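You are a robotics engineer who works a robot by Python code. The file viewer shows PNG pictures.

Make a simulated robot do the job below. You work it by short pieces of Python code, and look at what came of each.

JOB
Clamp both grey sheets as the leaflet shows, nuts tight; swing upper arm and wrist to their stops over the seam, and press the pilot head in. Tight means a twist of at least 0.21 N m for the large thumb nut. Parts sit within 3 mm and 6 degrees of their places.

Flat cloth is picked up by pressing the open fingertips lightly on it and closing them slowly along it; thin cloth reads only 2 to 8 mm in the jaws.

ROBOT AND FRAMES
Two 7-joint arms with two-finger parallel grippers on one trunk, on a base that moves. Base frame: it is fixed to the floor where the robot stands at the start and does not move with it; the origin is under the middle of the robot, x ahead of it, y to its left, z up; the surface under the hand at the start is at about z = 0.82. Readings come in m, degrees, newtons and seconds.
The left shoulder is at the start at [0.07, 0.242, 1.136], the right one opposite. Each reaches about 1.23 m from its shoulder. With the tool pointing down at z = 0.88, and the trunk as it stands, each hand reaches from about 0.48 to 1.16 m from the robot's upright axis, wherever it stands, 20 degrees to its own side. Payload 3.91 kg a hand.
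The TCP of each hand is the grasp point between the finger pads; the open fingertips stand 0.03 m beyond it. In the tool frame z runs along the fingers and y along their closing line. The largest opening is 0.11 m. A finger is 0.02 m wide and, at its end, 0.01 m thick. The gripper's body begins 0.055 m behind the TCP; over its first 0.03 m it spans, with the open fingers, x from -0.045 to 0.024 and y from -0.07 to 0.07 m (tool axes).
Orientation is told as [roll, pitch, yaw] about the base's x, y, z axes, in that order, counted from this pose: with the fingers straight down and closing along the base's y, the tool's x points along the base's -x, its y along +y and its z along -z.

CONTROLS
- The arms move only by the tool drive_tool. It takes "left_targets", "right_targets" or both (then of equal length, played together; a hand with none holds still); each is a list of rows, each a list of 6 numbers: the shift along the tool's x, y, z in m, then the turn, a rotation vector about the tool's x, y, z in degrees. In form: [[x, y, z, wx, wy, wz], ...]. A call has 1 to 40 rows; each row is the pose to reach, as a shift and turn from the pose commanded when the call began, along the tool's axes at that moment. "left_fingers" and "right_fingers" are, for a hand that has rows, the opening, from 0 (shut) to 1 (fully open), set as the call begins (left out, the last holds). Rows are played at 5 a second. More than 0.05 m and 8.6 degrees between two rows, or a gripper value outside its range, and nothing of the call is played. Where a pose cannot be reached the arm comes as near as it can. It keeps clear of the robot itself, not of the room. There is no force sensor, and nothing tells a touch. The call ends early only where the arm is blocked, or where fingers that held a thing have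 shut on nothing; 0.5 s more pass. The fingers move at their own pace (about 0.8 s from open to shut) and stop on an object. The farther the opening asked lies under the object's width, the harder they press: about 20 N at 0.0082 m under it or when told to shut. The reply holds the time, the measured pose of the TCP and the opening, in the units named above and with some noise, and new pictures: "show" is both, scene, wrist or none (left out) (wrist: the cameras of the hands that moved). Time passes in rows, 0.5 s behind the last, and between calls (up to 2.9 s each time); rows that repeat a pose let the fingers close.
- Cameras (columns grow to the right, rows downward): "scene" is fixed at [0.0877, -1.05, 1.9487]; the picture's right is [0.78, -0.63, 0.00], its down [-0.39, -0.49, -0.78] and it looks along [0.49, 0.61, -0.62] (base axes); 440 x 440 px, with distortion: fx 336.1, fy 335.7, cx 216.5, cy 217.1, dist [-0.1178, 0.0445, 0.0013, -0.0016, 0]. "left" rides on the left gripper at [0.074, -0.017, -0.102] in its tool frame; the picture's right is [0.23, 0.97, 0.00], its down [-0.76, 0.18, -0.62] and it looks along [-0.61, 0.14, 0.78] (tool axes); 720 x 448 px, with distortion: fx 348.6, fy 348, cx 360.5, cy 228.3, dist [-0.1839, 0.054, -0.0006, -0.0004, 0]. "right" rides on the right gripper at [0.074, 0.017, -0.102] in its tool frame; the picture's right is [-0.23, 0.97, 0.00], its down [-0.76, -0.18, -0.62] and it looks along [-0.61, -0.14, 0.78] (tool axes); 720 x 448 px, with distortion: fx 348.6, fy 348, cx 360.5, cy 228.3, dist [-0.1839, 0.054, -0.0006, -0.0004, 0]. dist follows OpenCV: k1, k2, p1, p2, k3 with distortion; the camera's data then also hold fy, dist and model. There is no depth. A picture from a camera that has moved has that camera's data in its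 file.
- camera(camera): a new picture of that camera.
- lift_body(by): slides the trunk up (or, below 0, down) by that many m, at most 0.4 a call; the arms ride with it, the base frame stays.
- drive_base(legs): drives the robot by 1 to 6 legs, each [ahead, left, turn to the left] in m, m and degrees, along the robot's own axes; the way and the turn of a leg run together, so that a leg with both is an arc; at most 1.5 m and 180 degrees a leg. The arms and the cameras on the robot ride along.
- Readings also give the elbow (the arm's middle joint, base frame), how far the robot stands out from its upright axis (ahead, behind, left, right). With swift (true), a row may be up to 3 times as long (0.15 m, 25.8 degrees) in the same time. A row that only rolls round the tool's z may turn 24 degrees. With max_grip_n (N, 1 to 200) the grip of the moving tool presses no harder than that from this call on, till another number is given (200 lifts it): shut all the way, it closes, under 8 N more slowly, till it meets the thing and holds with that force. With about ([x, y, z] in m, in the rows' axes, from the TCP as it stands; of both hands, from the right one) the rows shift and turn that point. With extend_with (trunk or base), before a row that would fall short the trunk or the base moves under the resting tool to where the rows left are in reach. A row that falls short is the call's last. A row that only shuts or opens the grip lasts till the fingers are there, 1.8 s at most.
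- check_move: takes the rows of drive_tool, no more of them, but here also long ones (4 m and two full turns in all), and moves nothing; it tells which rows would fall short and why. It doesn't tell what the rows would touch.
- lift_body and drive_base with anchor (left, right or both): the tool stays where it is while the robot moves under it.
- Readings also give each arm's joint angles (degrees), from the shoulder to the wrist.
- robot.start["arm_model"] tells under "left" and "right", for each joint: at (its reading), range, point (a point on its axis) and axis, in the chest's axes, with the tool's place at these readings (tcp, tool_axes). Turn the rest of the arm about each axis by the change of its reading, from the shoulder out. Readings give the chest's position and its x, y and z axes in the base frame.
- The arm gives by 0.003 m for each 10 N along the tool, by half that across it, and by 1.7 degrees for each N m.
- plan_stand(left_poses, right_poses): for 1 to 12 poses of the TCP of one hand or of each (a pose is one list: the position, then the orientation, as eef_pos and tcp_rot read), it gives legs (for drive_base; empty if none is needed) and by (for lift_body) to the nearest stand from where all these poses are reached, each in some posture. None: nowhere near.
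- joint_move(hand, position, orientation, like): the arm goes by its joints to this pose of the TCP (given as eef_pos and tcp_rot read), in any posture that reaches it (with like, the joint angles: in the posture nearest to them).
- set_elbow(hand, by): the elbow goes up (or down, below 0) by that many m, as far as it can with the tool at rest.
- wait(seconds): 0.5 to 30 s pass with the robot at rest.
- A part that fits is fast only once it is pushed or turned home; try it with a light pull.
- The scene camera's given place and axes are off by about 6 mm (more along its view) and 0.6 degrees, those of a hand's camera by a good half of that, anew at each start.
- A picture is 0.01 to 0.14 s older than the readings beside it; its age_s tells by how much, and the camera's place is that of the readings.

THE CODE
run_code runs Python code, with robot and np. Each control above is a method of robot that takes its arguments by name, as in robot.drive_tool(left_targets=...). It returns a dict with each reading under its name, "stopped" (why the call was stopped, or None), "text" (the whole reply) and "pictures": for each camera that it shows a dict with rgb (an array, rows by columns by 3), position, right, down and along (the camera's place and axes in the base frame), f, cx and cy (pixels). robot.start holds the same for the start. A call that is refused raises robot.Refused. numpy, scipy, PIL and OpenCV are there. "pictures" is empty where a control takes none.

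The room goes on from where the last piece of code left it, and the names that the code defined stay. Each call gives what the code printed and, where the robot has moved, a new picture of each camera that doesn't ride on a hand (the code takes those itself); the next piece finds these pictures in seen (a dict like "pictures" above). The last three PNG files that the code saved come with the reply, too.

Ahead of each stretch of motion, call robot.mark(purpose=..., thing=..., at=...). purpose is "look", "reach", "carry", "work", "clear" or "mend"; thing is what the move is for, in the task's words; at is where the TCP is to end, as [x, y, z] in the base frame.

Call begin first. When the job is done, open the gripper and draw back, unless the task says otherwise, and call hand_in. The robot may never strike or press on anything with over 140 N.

Request:
begin()

```text
The code runs in /workdir/runs/start0.
time: 0.0
left_eef_pos: [0.6129, 0.1855, 1.189]
left_tcp_rot: [0.1, 0.1, 0.0]
left_width: 0.1099
left_joint angles: [91.2, 46.7, -61.0, 119.4, -74.0, 115.2, -103.6]
left_elbow: [0.4647, 0.6138, 1.1626]
right_eef_pos: [0.6459, -0.4793, 1.1172]
right_tcp_rot: [0.0, 0.0, 0.0]
right_width: 0.1102
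right_joint angles: [72.0, 70.9, -47.8, 113.0, 94.2, -115.1, 40.8]
right_elbow: [0.2699, -0.7446, 1.0943]
trunk travel left (down, up): [-0.581, 0.359]
robot x, y, heading: [-0.0027, 0.0004, 0.2]
stands out: [0.713, 0.27, 0.705, 0.84]
chest position: [0.0095, -0.0025, 1.1351]
chest axes: [[1.0, 0.0, -0.0083], [0.0, 1.0, 0.0016], [0.0083, -0.0016, 1.0]]
at 0 s; pictures: scene
```

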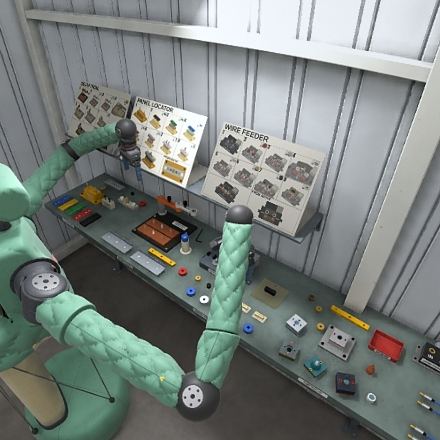

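```python
from PIL import Image
import cv2, json
print(robot.start.keys())
print(robot.start['arm_model'])
P={}
for c in ['scene','left','right']:
    r=robot.camera(camera=c)
    p=r['pictures'][c]; P[c]=p
    print(c,{k:v for k,v in p.items() if k!='rgb'})
    im=Image.fromarray(p['rgb'])
    im=im.resize((im.width*(3 if c=='scene' else 2),im.height*(3 if c=='scene' else 2)),Image.LANCZOS)
    im.save(f'{c}0.png')
print(r['text'])
```

```text
dict_keys(['stopped', 'text', 'time', 'left_eef_pos', 'left_tcp_rot', 'left_width', 'left_joint angles', 'left_elbow', 'right_eef_pos', 'right_tcp_rot', 'right_width', 'right_joint angles', 'right_elbow', 'trunk travel left (down, up)', 'robot x, y, heading', 'stands out', 'chest position', 'chest axes', 'pictures', 'arm_model'])
{'left': {'at': [91.16, 46.71, -60.98, 119.38, -73.98, 115.18, -103.59], 'range': [[-66.0, 170.0], [-23.0, 147.0], [-147.0, 147.0], [2.0, 144.0], [-164.0, 164.0], [-115.0, 115.0], [-172.0, 172.0]], 'point': [[0.0606, 0.1577, 0.001], [0.0606, 0.2444, 0.0008], [0.1718, 0.3624, 0.0038], [0.4544, 0.6158, 0.0295], [0.5208, 0.488, 0.108], [0.5908, 0.1897, 0.254], [0.5917, 0.1896, 0.199]], 'axis': [[0.0, -1.0, 0.0016], [-0.0285, 0.0016, 0.9996], [-0.6854, -0.7279, -0.0184], [0.3779, -0.334, -0.8635], [-0.2061, 0.8789, -0.4302], [0.9718, 0.2352, 0.0148], [-0.0156, 0.0017, 0.9999]], 'slides': [False, False, False, False, False, False, False], 'tcp': [0.5938, 0.1893, 0.064], 'tool_axes': [[-0.9999, -0.0001, -0.0156], [-0.0001, 1.0, -0.0017], [0.0156, -0.0017, -0.9999]]}, 'right': {'at': [72.0, 70.9, -47.77, 112.98, 94.23, -115.13, 40.78], 'range': [[-66.0, 170.0], [-23.0, 147.0], [-147.0, 147.0], [2.0, 144.0], [-164.0, 164.0], [-115.0, 115.0], [-172.0, 172.0]], 'point': [[0.0606, -0.154, 0.0015], [0.0606, -0.2406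, 0.0016], [0.1112, -0.394, -0.0141], [0.2616, -0.7428, -0.0349], [0.3933, -0.6769, 0.0373], [0.6237, -0.4757, 0.1845], [0.6246, -0.4759, 0.1295]], 'axis': [[0.0, -1.0, 0.0016], [-0.3012, -0.0016, -0.9536], [0.3119, -0.9451, -0.097], [-0.3826, -0.2184, 0.8977], [0.6789, 0.5926, 0.4335], [0.6532, -0.7571, 0.012], [0.0153, -0.0026, -0.9999]], 'slides': [False, False, False, False, False, False, False], 'tcp': [0.6267, -0.4762, -0.0055], 'tool_axes': [[-0.9999, -0.0002, -0.0153], [-0.0001, 1.0, -0.0026], [0.0153, -0.0026, -0.9999]]}}
scene {'position': array([ 0.0877, -1.05  ,  1.9487]), 'right': array([ 0.7798, -0.6261,  0.    ]), 'down': array([-0.3908, -0.4867, -0.7813]), 'along': array([ 0.4891,  0.6092, -0.6242]), 'f': 336.1, 'cx': 216.5, 'cy': 217.1, 'fy': 335.7, 'dist': array([-0.1178,  0.0445,  0.0013, -0.0016,  0.    ]), 'model': 'radial', 'age_s': 0.055}
left {'position': array([0.5413, 0.1678, 1.291 ]), 'right': array([-0.2267,  0.9739,  0.0019]), 'down': array([0.7624, 0.1762, 0.6227]), 'along': array([ 0.6061,  0.1427, -0.7825]), 'f': 348.6, 'cx': 360.5, 'cy': 228.3, 'fy': 348.0, 'dist': array([-0.1839,  0.054 , -0.0006, -0.0004,  0.    ]), 'model': 'radial', 'age_s': 0.03}
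right {'position': array([ 0.572 , -0.462 ,  1.2181]), 'right': array([2.267e-01, 9.740e-01, 3.000e-04]), 'down': array([ 0.7629, -0.1779,  0.6217]), 'along': array([ 0.6055, -0.1408, -0.7833]), 'f': 348.6, 'cx': 360.5, 'cy': 228.3, 'fy': 348.0, 'dist': array([-0.1839,  0.054 , -0.0006, -0.0004,  0.    ]), 'model': 'radial', 'age_s': 0.05}
taken
at 0 s; pictures: scene0.png, left0.png, right0.png
```

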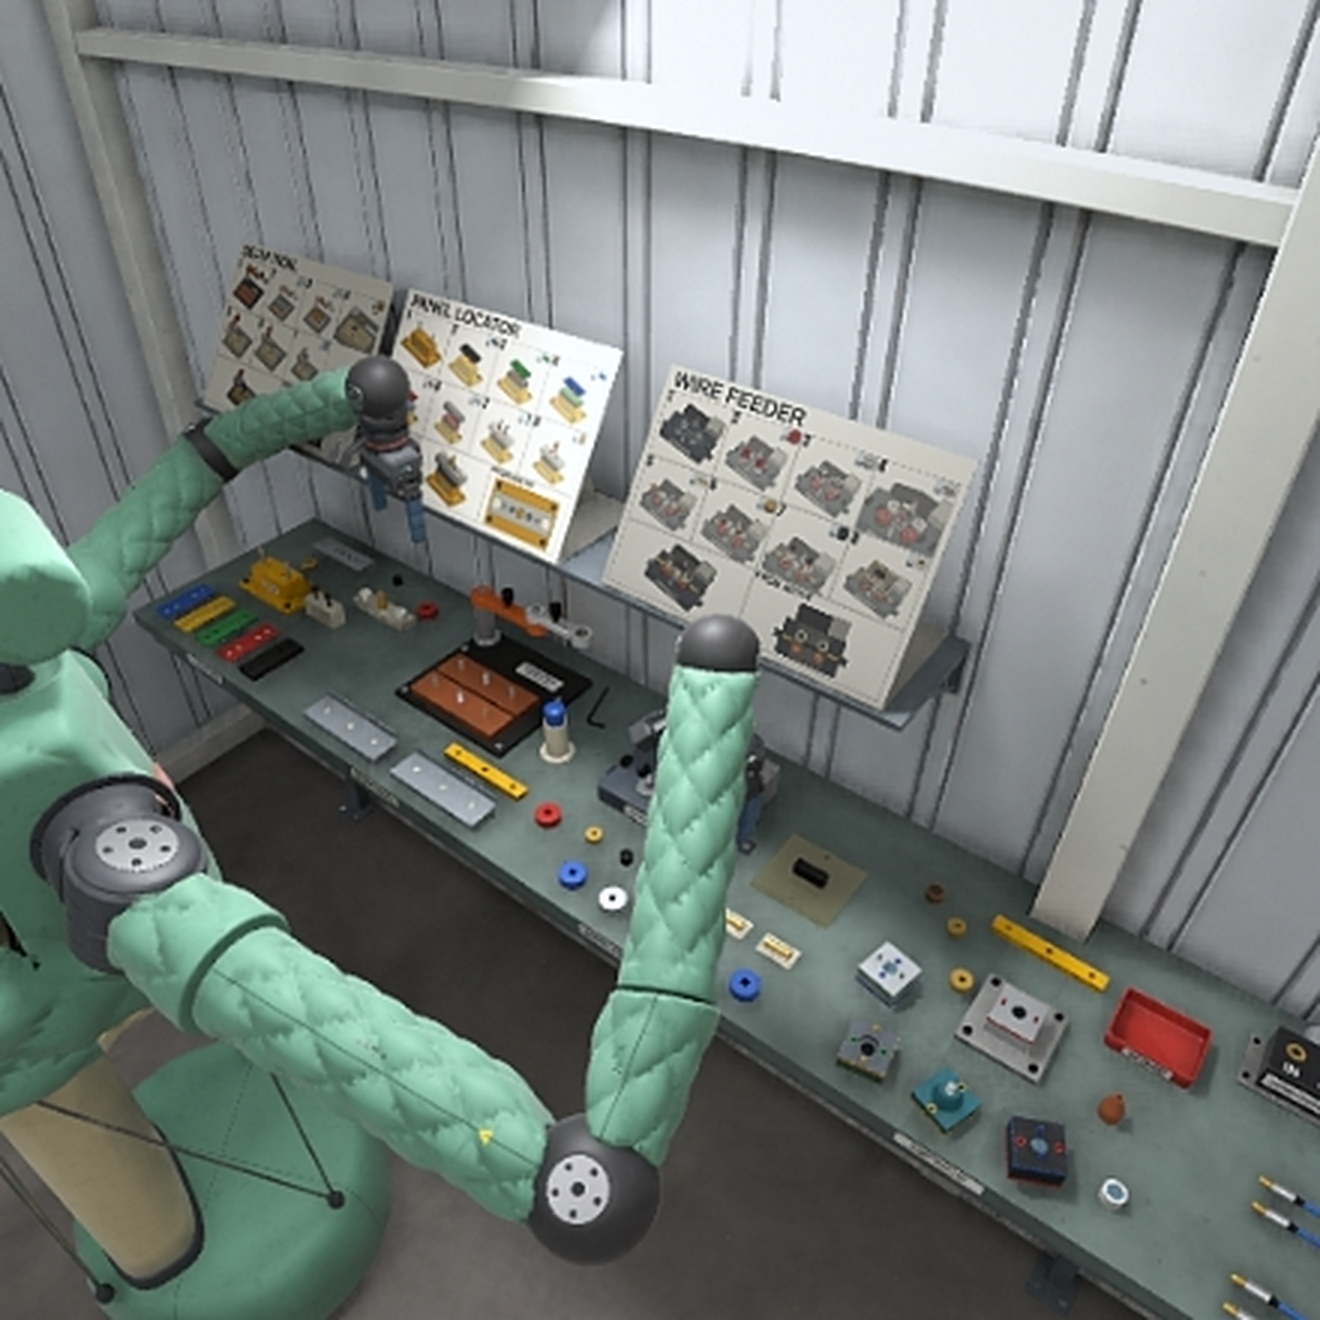

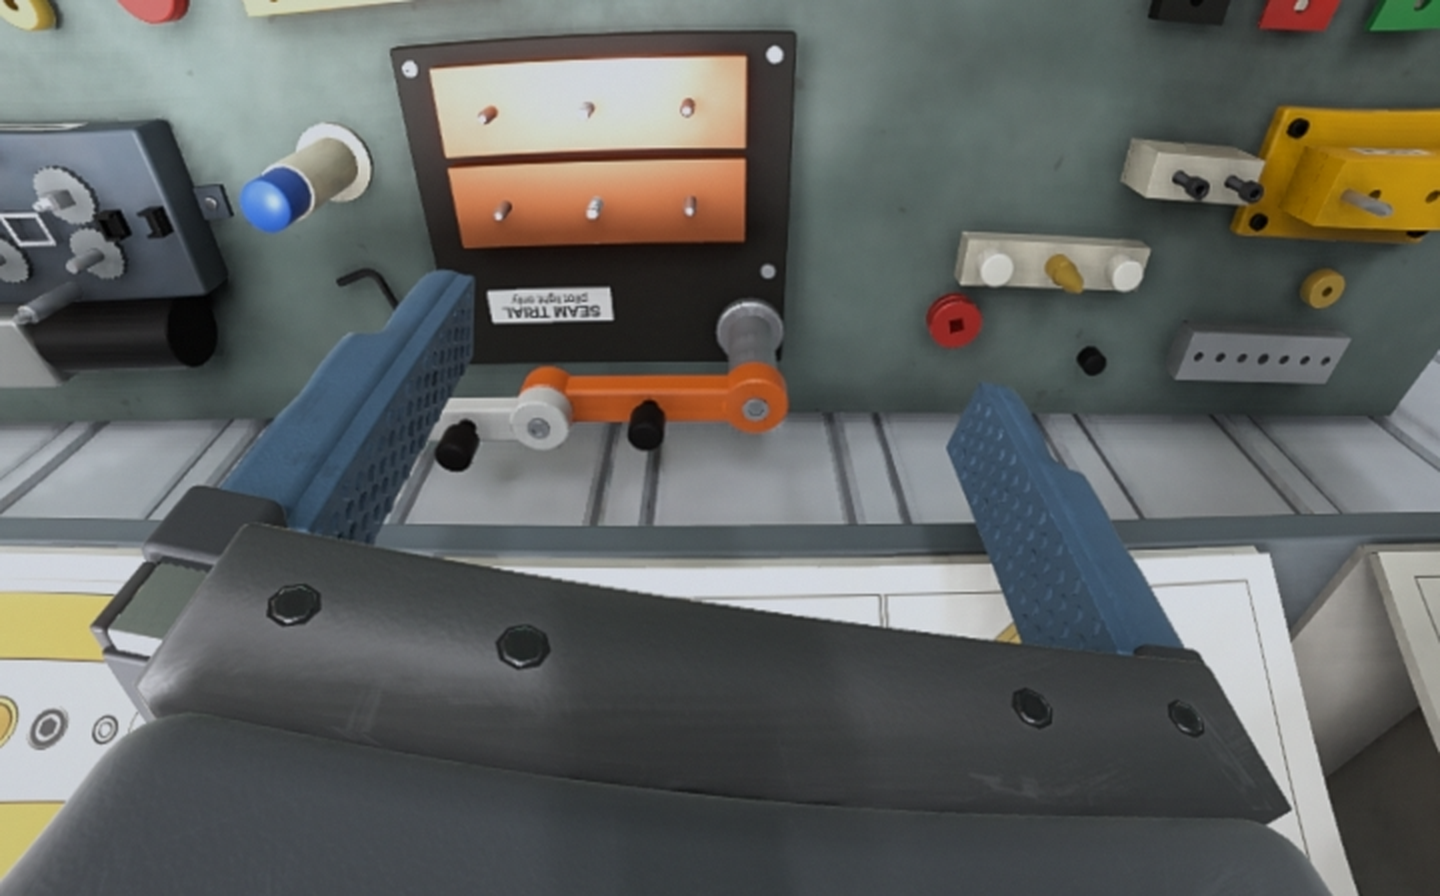

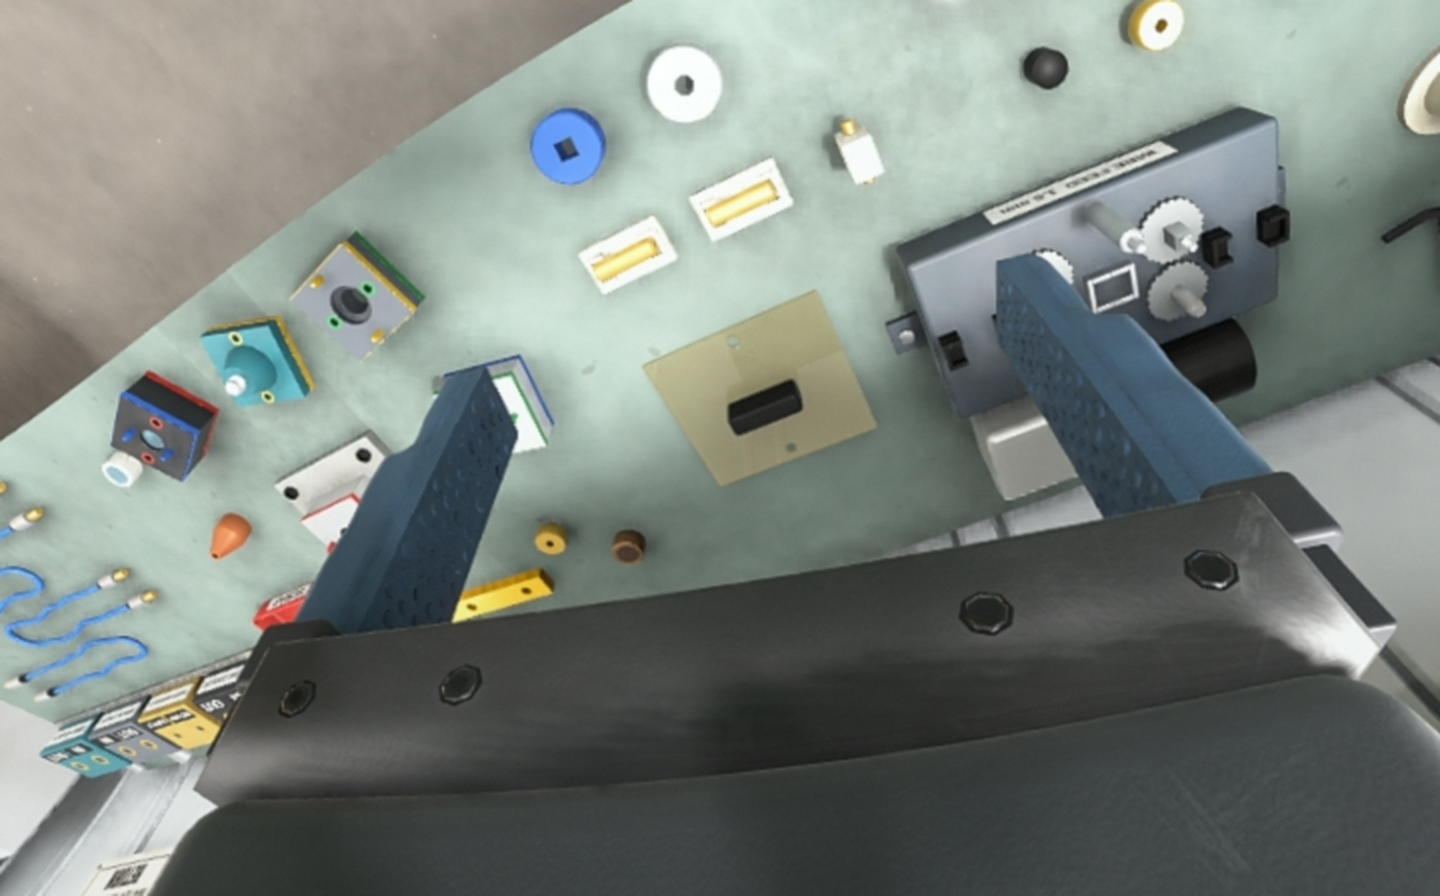

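```python
def grab(c,n=4):
    ps=[robot.camera(camera=c)['pictures'][c] for _ in range(n)]
    p=dict(ps[-1]); p['rgb']=np.mean([q['rgb'].astype(float) for q in ps],0).round().astype(np.uint8)
    for k in ['position','right','down','along']: p[k]=np.mean([q[k] for q in ps],0)
    return p
def crop(p,box,s,name,rot=False,gamma=None):
    a=p['rgb']
    if gamma: a=(255*(a/255.)**gamma).astype(np.uint8)
    im=Image.fromarray(a).crop(box); im=im.resize((int(im.width*s),int(im.height*s)),Image.BICUBIC)
    if rot: im=im.rotate(180)
    im.save(name)
def K(p): return np.array([[p['f'],0,p['cx']],[0,p['fy'],p['cy']],[0,0,1.]])
def Rc(p): return np.stack([p['right'],p['down'],p['along']],1)
def ray(p,uv):
    n=cv2.undistortPointsIter(np.array([[uv]],float),K(p),np.array(p['dist']),None,None,(cv2.TERM_CRITERIA_COUNT|cv2.TERM_CRITERIA_EPS,100,1e-9))[0,0]
    d=Rc(p)@np.array([n[0],n[1],1]); return d/np.linalg.norm(d)
def onz(p,uv,z):
    d=ray(p,uv); o=np.array(p['position']); return o+d*(z-o[2])/d[2]
def proj(p,X):
    X=np.atleast_2d(np.array(X,float)); c=(X-p['position'])@Rc(p)
    return cv2.projectPoints(c,np.zeros(3),np.zeros(3),K(p),np.array(p['dist']))[0][:,0]
def tri(obs):
    A=np.zeros((3,3));b=np.zeros(3)
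    for p,uv in obs:
        d=ray(p,uv);M=np.eye(3)-np.outer(d,d);A+=M;b+=M@p['position']
    X=np.linalg.solve(A,b)
    return X,[np.round(proj(p,X)[0]-uv,1) for p,uv in obs]
S0=grab('scene',8); L0=grab('left',6); R0=grab('right',6)
crop(S0,(55,70,155,170),12,'a.png',gamma=0.7)
crop(S0,(85,180,225,320),9,'b.png')
crop(S0,(35,160,165,250),9,'c.png')
```

```text
at 0 s; pictures: a.png, b.png, c.png
```

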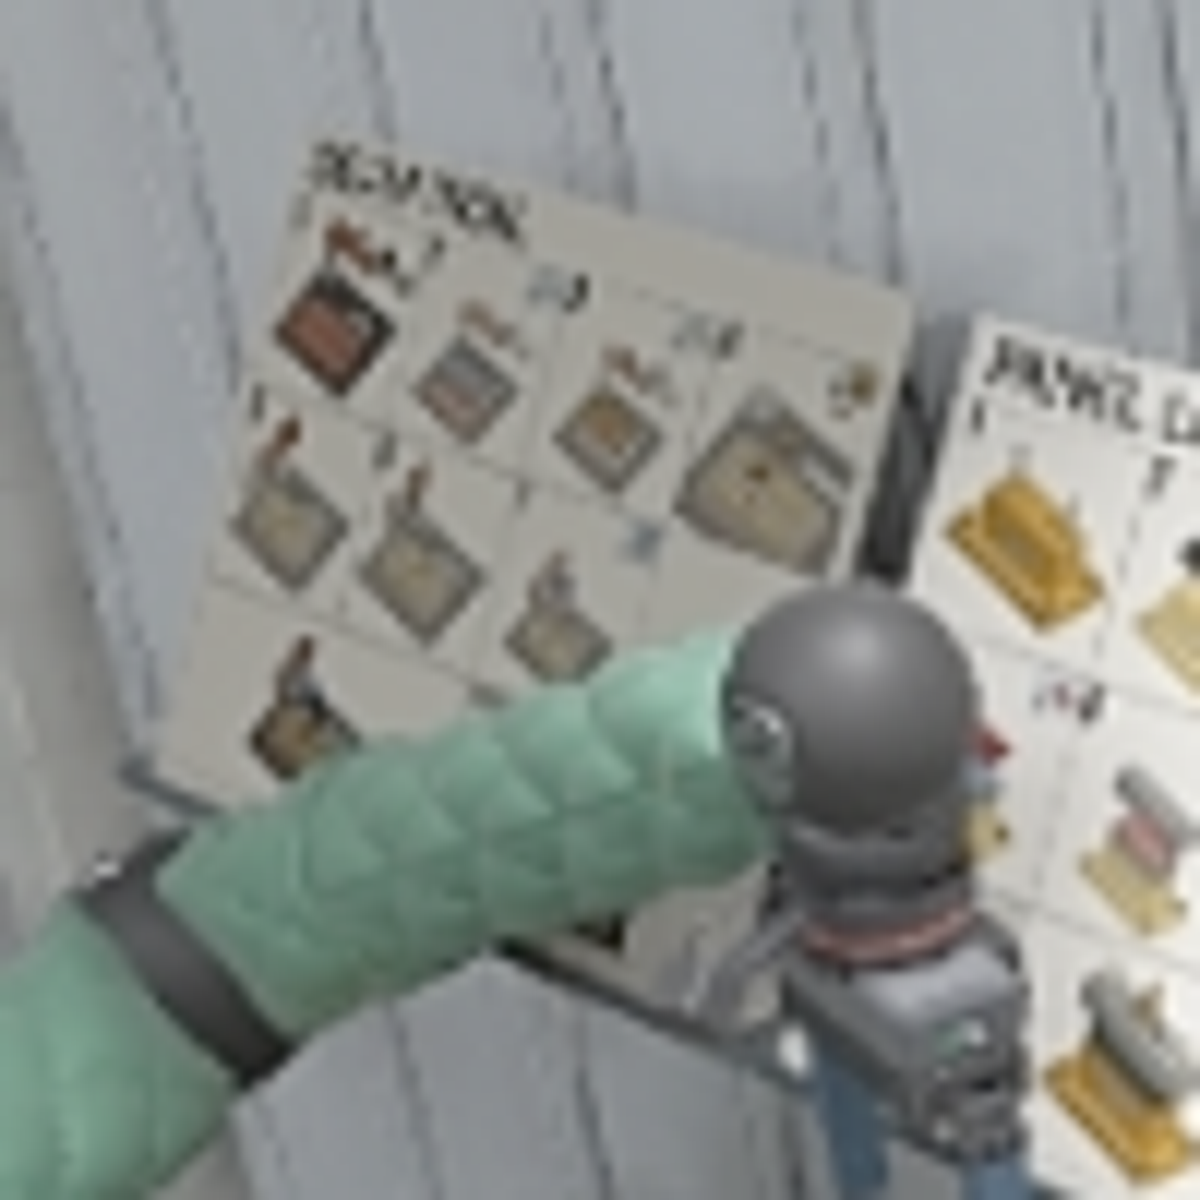

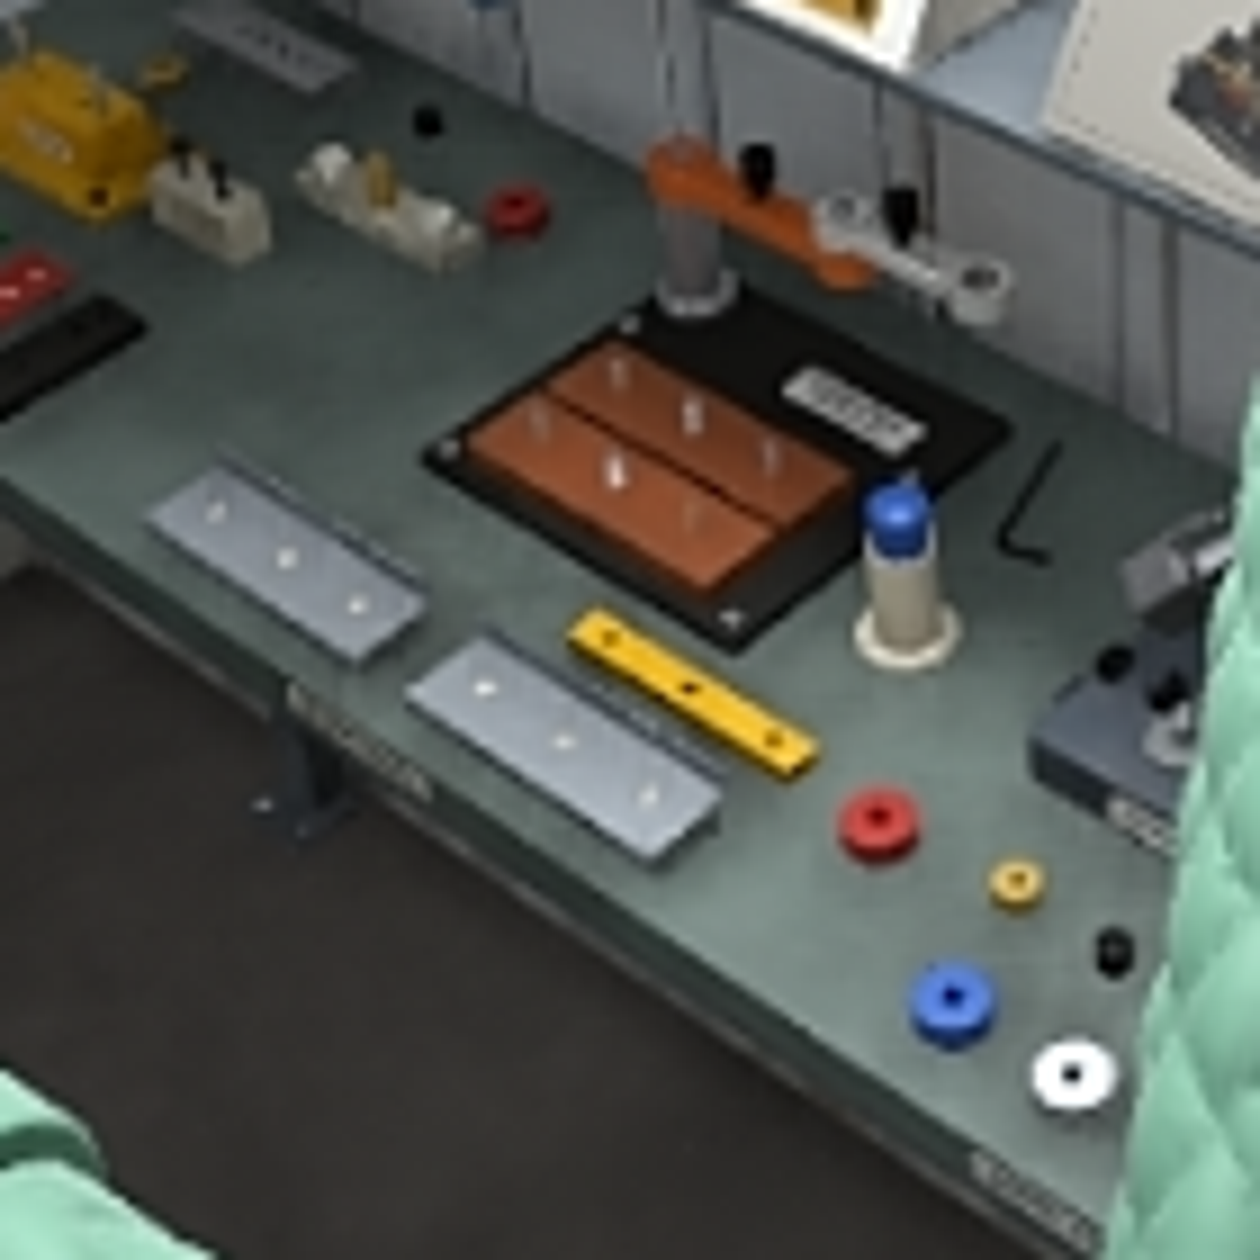

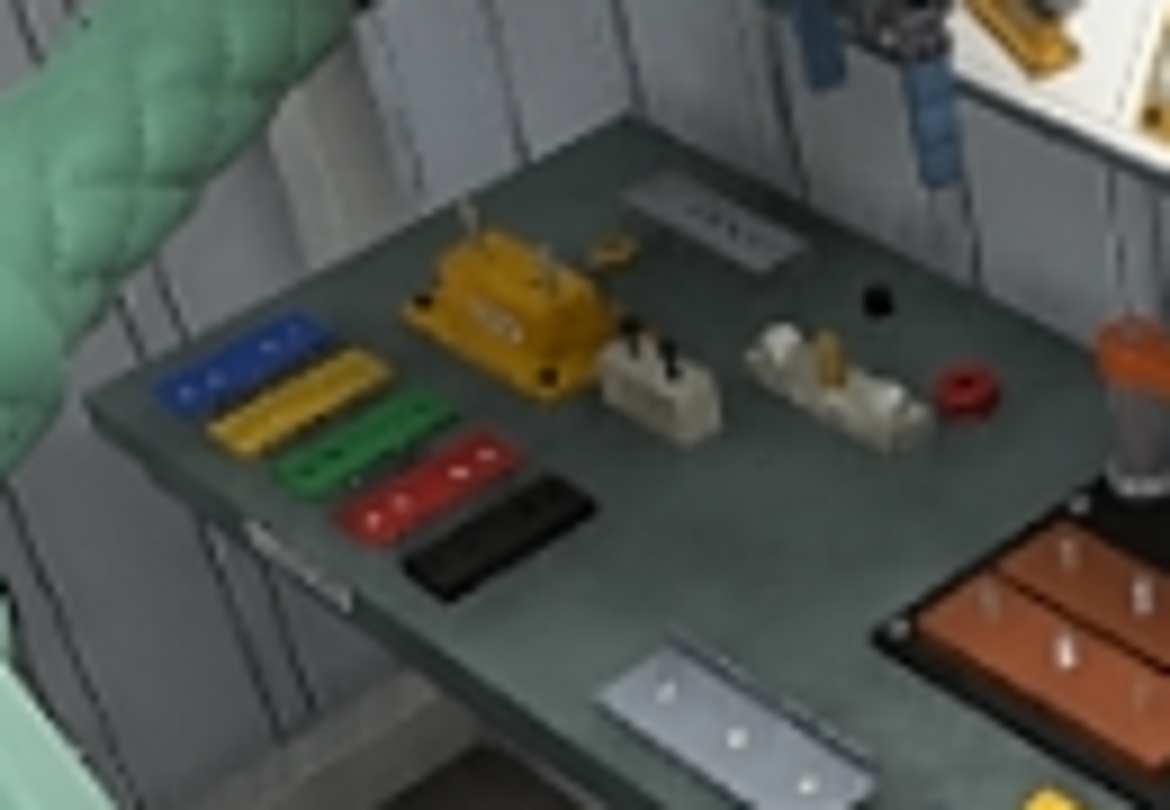

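```python
np.set_printoptions(precision=4,suppress=True)
def sb(x,y): return (85+x/9-0.5+0.5/9,180+y/9-0.5+0.5/9)
def s3(x,y): return (x/3-1/3,y/3-1/3)
def l2(x,y): return (x/2-.25,y/2-.25)
pairs={'screwFL':((449,448),(775,54)),'screwFR':((731,617),(409,69)),'screwBL':((630,324),(768,271)),'post':((683,148),(756,408)),'elbow':((847,208),(538,428)),'knob1':((757,153),(646,432)),'knob2':((902,195),(454,453)),'head':((897,505),(268,205)),
'cuFL':((466,438),(746,56)),'cuFR':((706,591),(431,69)),'cuBR':((853,476),(463,247)),'cuBL':((620,341),(744,240)),'red':((517,205),(956,325))}
for k,(a,b) in pairs.items(): print(k,*tri([(S0,sb(*a)),(L0,l2(*b))]))
for k,a in {'sh1':(287,557),'sh1a':(216,511),'sh1b':(358,604),'sh2':(564,741),'sh2a':(484,687),'sh2b':(649,796),'bar':(690,687),'bara':(610,637),'barb':(773,739),'red':(878,817),'nut':(1017,878)}.items(): print(k,onz(S0,sb(*a),0.83))
for k,a in {'corner':(135,615),'back':(315,520),'edge':(1180,1315),'bar2':(1050,950),'nutA':(957,926),'nutB':(961,978),'nutL':(309,563)}.items(): print(k,onz(S0,s3(*a),0.825))
print('leaflet mid lower-left', onz(L0,l2(1268,553),1.10), onz(L0,l2(1375,553),1.10))
print('nut',*tri([(S0,sb(1017,878)),(R0,l2(1161,25))]))
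print('nutA',*tri([(S0,s3(957,926)),(R0,l2(550,543))]))
for z in [1.05,1.1,1.15]:
    print(z,[onz(S0,s3(*a),z) for a in [(202,402),(555,562),(604,583),(880,708)]], onz(L0,l2(1268,553),z))
```

```text
screwFL [0.578  0.2145 0.8391] [array([ 1.7, -0.5]), array([ 4.1, -6.7])]
screwFR [ 0.6293 -0.0018  0.8412] [array([ 1.5, -0.9]), array([ 2.2, -6.8])]
screwBL [0.7123 0.2436 0.8466] [array([ 1.2, -0.8]), array([ 2.1, -5.5])]
post [0.7555 0.2398 0.9554] [array([ 0.6, -0.6]), array([ 0.8, -3.9])]
elbow [0.7885 0.1183 0.9674] [array([ 0.6, -0.8]), array([ 0.6, -4.3])]
knob1 [0.7695 0.1794 0.9789] [array([ 0.5, -0.7]), array([ 0.6, -4. ])]
knob2 [0.7974 0.0768 0.9941] [array([ 0.4, -0.6]), array([ 0.4, -3.1])]
head [ 0.7007 -0.0568  0.9192] [array([ 1.1, -0.9]), array([ 1.2, -5.7])]
cuFL [0.5816 0.1968 0.8565] [array([ 1.6, -0.5]), array([ 3.8, -6.7])]
cuFR [0.6253 0.015  0.8499] [array([ 1.5, -0.9]), array([ 2.3, -7. ])]
cuBR [0.7348 0.0405 0.8548] [array([ 1.2, -1. ]), array([ 1.5, -5.8])]
cuBL [0.6926 0.2213 0.8563] [array([ 1. , -0.6]), array([ 1.9, -4.8])]
red [0.7159 0.384  0.8526] [array([ 1.3, -0.8]), array([ 2.7, -5.6])]
sh1 [0.4592 0.2008 0.83  ]
sh1a [0.4444 0.2608 0.83  ]
sh1b [0.473  0.1422 0.83  ]
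sh2 [ 0.5098 -0.0162  0.83  ]
sh2a [0.4963 0.0439 0.83  ]
sh2b [ 0.5243 -0.0761  0.83  ]
bar [ 0.5808 -0.0231  0.83  ]
bara [0.5671 0.0352 0.83  ]
barb [ 0.5944 -0.0815  0.83  ]
red [ 0.6062 -0.1592  0.83  ]
nut [ 0.6365 -0.2343  0.83  ]
corner [0.2663 0.7597 0.825 ]
back [0.689  0.8632 0.825 ]
edge [ 0.7135 -1.1326  0.825 ]
bar2 [ 0.9858 -0.7815  0.825 ]
nutA [ 0.9203 -0.6754  0.825 ]
nutB [ 0.8591 -0.7307  0.825 ]
nutL [0.6087 0.7106 0.825 ]
leaflet mid lower-left [0.6878 0.4563 1.1   ] [0.6765 0.5165 1.1   ]
nut [ 0.6436 -0.2307  0.8179] [array([0.9, 0.6]), array([ 4.5, -2.5])]
nutA [ 0.9135 -0.6791  0.8396] [array([ 0.4, -0.7]), array([-0.7, -1.9])]
1.05 [array([0.5806, 1.1118, 1.05  ]), array([0.8181, 0.1056, 1.05  ]), array([0.844 , 0.0082, 1.05  ]), array([ 0.9575, -0.4597,  1.05  ])] [0.7262 0.5318 1.05  ]
1.1 [array([0.5532, 0.9915, 1.1   ]), array([0.7774, 0.0413, 1.1   ]), array([ 0.802 , -0.0507,  1.1   ]), array([ 0.9091, -0.4925,  1.1   ])] [0.6878 0.4563 1.1   ]
1.15 [array([0.5258, 0.8712, 1.15  ]), array([ 0.7368, -0.023 ,  1.15  ]), array([ 0.7599, -0.1096,  1.15  ]), array([ 0.8607, -0.5254,  1.15  ])] [0.6495 0.3807 1.15  ]
at 0 s; pictures: none, as the robot has not moved
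```

```python
from scipy.spatial.transform import Rotation as Rot, Slerp
TH=np.radians(13.2); U=np.array([np.cos(TH),np.sin(TH),0]); V=np.array([-np.sin(TH),np.cos(TH),0]); Z=np.array([0,0,1.])
def uvz(X): X=np.array(X); return np.array([X@U,X@V,X[2]])
def W(u,v,z): return u*U+v*V+z*Z
def onplane(p,uv,n,c):
    d=ray(p,uv); o=np.array(p['position']); return o+d*(c-o@n)/(d@n)
br=onz(S0,s3(555,562),1.1); print(uvz(br), uvz(onplane(S0,s3(622,350),V,br@V)))
bl=onz(S0,s3(202,402),1.1); print(uvz(bl), uvz(onplane(S0,s3(243,243),V,bl@V)))
RD=np.diag([-1.,1,-1])
def RM(rpy): return Rot.from_euler('xyz',rpy,degrees=True).as_matrix()@RD
def RPY(R): return Rot.from_matrix(R@RD).as_euler('xyz',degrees=True)
def meas(n=6):
    rs=[robot.camera(camera='scene') for _ in range(n)]
    return rs
r=robot.camera(camera='left'); print(r.keys())
CAM={'left':(np.array([0.074,-0.017,-0.102]),None),'right':(np.array([0.074,0.017,-0.102]),None)}
Rl=RM(robot.start['left_tcp_rot']); print(Rl.T@Rc(L0), Rl.T@(L0['position']-robot.start['left_eef_pos']))
Rr=RM(robot.start['right_tcp_rot']); print(Rr.T@Rc(R0), Rr.T@(R0['position']-robot.start['right_eef_pos']))
for i in range(4):
    q=robot.camera(camera='left')['pictures']['left']; print(q['position'],q['along'])
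```

```text
[ 0.7663 -0.1374  1.1   ] [ 0.9349 -0.1374  1.3845]
[0.765 0.839 1.1  ] [0.9372 0.839  1.3795]
dict_keys(['stopped', 'text', 'taken', 'pictures'])
[[ 0.2267 -0.7613 -0.6075]
 [ 0.9739  0.1773  0.1413]
 [ 0.0002 -0.6237  0.7817]] [ 0.0718 -0.0175 -0.1019]
[[-0.2267 -0.7629 -0.6055]
 [ 0.974  -0.1779 -0.1408]
 [-0.0003 -0.6217  0.7833]] [ 0.0739  0.0173 -0.1009]
[0.5413 0.1678 1.291 ] [ 0.6061  0.1427 -0.7825]
[0.5413 0.1678 1.291 ] [ 0.6061  0.1427 -0.7825]
[0.5413 0.1678 1.291 ] [ 0.6061  0.1427 -0.7825]
[0.5413 0.1678 1.291 ] [ 0.6061  0.1427 -0.7825]
at 0 s; pictures: none, as the robot has not moved
```

```python
RCAM={'left':np.array([[0.2267,-0.7629,-0.6055],[0.974,0.1777,0.1408],[0,-0.6217,0.7833]]),'right':np.array([[-0.2267,-0.7629,-0.6055],[0.974,-0.1777,-0.1408],[0,-0.6217,0.7833]])}
for h in RCAM: RCAM[h]=Rot.from_matrix(RCAM[h]).as_matrix()
TCAM={'left':np.array([0.074,-0.017,-0.102]),'right':np.array([0.074,0.017,-0.102])}
def toolpose(p,h):
    R=Rot.from_matrix(Rc(p)@RCAM[h].T).as_matrix(); return p['position']-R@TCAM[h],R
CMD={'left':(np.array([0.6145,0.185,1.189]),RM([0,0,0])),'right':(np.array([0.646,-0.479,1.1165]),RM([0,0,0]))}
LOG=[]
def path(h,wps,step=0.04,ang=7.5,start=None):
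    p0,R0_=start or CMD[h]; out=[]
    for w in wps:
        p1,R1=np.array(w[0],float),w[1]
        st=w[2] if len(w)>2 else step; an=w[3] if len(w)>3 else ang
        rv=Rot.from_matrix(R0_.T@R1).as_rotvec()
        n=max(1,int(np.ceil(max(np.linalg.norm(p1-p0)/st,np.degrees(np.linalg.norm(rv))/an)-1e-6)))
        for i in range(1,n+1): out.append((p0+(p1-p0)*i/n,R0_@Rot.from_rotvec(rv*i/n).as_matrix()))
        p0,R0_=p1,R1
    return out
def rows(h,poses):
    p0,R0_=CMD[h]
    return [[float(x) for x in list(R0_.T@(p-p0))+list(Rot.from_matrix(R0_.T@R).as_rotvec(degrees=True))] for p,R in poses]
def chk(h,poses):
    r=robot.check_move(**{h+'_targets':rows(h,poses)}); print(r['text']); return r
def report(h,r):
    p,R=CMD[h]; e=np.array(r[h+'_eef_pos'])-p; er=Rot.from_matrix(RM(r[h+'_tcp_rot'])@R.T).as_rotvec(degrees=True)
    LOG.append((h,p,R,np.array(r[h+'_eef_pos']),RM(r[h+'_tcp_rot'])))
    print('t',r['time'],'stopped',r['stopped'],'uvz',uvz(r[h+'_eef_pos']),'rot',r[h+'_tcp_rot'],'err mm',np.round(uvz(e)*1000,1),'deg',np.round(er,2),'w',r[h+'_width'],'q',r[h+'_joint angles'],'elbow',uvz(r[h+'_elbow']),'chest z',r['chest position'][2])
def play(h,poses,fingers=None,**kw):
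    global last
    a={h+'_targets':rows(h,poses)}
    if fingers is not None: a[h+'_fingers']=float(fingers)
    r=robot.drive_tool(**a,**kw); last=r
    CMD[h]=poses[-1]
    report(h,r)
    if r['stopped']: print(r['text'])
    return r
def go(h,wps,fingers=None,step=0.04,ang=7.5,**kw): return play(h,path(h,wps,step,ang),fingers,**kw)
def lookpose(h,c,t,row=115):
    d=(t-c)/np.linalg.norm(t-c); right=np.cross(Z,d); right/=np.linalg.norm(right); down=np.cross(d,right)
    Rcm=np.stack([right,down,d],1)@Rot.from_euler('x',-np.arctan((228-row)/348)).as_matrix()
    R=Rcm@RCAM[h].T
    return c-R@TCAM[h],R
def fake(h,pose):
    p,R=pose; Rm=R@RCAM[h]; q=dict(L0); q.update(position=p+R@TCAM[h],right=Rm[:,0],down=Rm[:,1],along=Rm[:,2]); return q
lp=lookpose('left',W(0.48,0.56,1.40),W(0.85,0.594,1.23),row=122)
print(lp[0],uvz(lp[0]),RPY(lp[1]))
print(proj(fake('left',lp),[W(.765,.348,1.1),W(.765,.839,1.1),W(.936,.348,1.382),W(.936,.839,1.382)]))
pp=path('left',[lp]); print(len(pp)); chk('left',pp)
```

```text
[0.4585 0.6943 1.3792] [0.6049 0.5713 1.3792] [ 12.3191 -42.4968   0.5434]
[[127.2724 -29.1107]
 [579.4492   5.504 ]
 [168.6506 258.5099]
 [525.221  260.2675]]
15
every row is in reach
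at 0 s; pictures: scene
```

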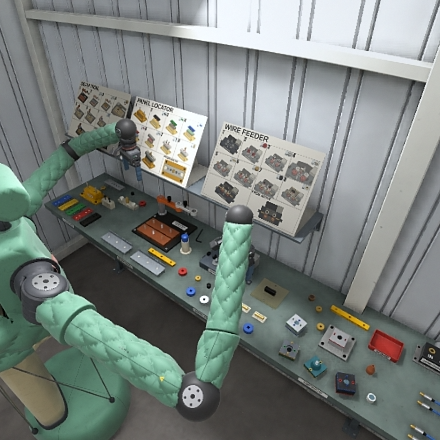

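```python
lp=lookpose('left',W(0.485,0.57,1.43),W(0.84,0.594,1.22),row=131)
print(lp[0],uvz(lp[0]),RPY(lp[1]))
print(proj(fake('left',lp),[W(.765,.348,1.1),W(.765,.839,1.1),W(.936,.348,1.382),W(.936,.839,1.382)]))
robot.mark(purpose='look',thing='leaflet',at=[float(x) for x in lp[0]])
r=go('left',[lp],step=0.045)
L1=grab('left',8)
crop(L1,(120,0,600,300),3.2,'a.png',rot=True)
print(toolpose(L1,'left')[0]-lp[0])
```

```text
[0.4585 0.7012 1.3934] [0.6065 0.578  1.3934] [  9.5579 -35.4877   0.9015]
[[146.6777   5.8111]
 [566.028   29.0582]
 [169.4934 278.1872]
 [530.2361 281.3596]]
t 3.8 stopped None uvz [0.6043 0.58   1.3962] rot [9.7, -35.4, 0.9] err mm [-2.2  2.   2.8] deg [0.11 0.09 0.08] w 0.1099 q [115.7, 93.5, -60.1, 110.8, -92.4, 111.4, -164.1] elbow [0.2388 0.7498 1.1564] chest z 1.1344
[-0.0027  0.0005  0.0025]
at 4 s; pictures: scene, a.png
```

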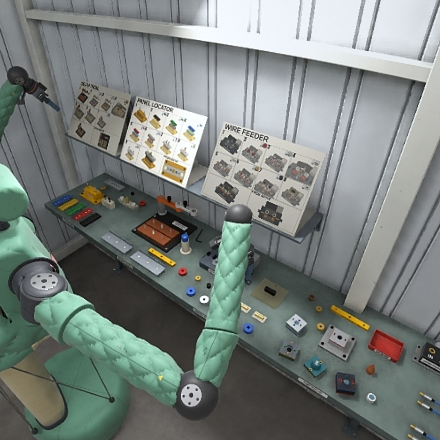

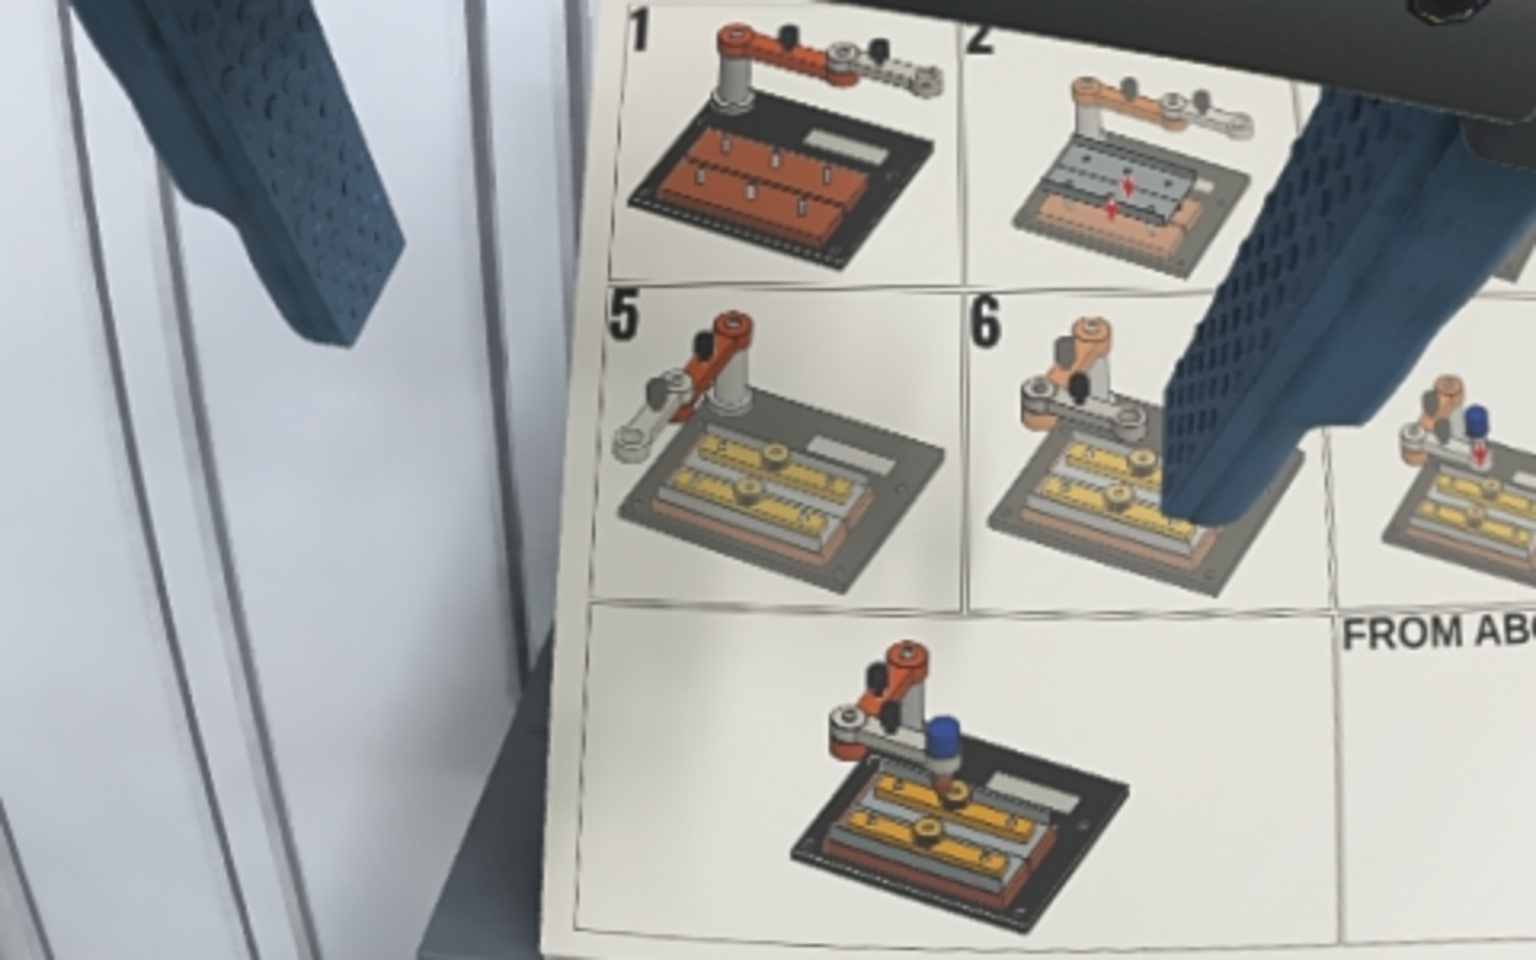

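```python
crop(L1,(0,0,720,448),2.2,'a.png',rot=True)
crop(L1,(0,0,200,300),5,'b.png',rot=True)
crop(L1,(190,200,310,300),11,'c.png',rot=True)
S1=grab('scene',8)
print(tri([(S1,s3(202,402)),(L1,(600-541/3.2,300-953/3.2))]))
```

```text
(array([0.5079, 0.7774, 1.1919]), [array([ 0.5, -0.7]), array([ 1.4, -6. ])])
at 4 s; pictures: a.png, b.png, c.png
```

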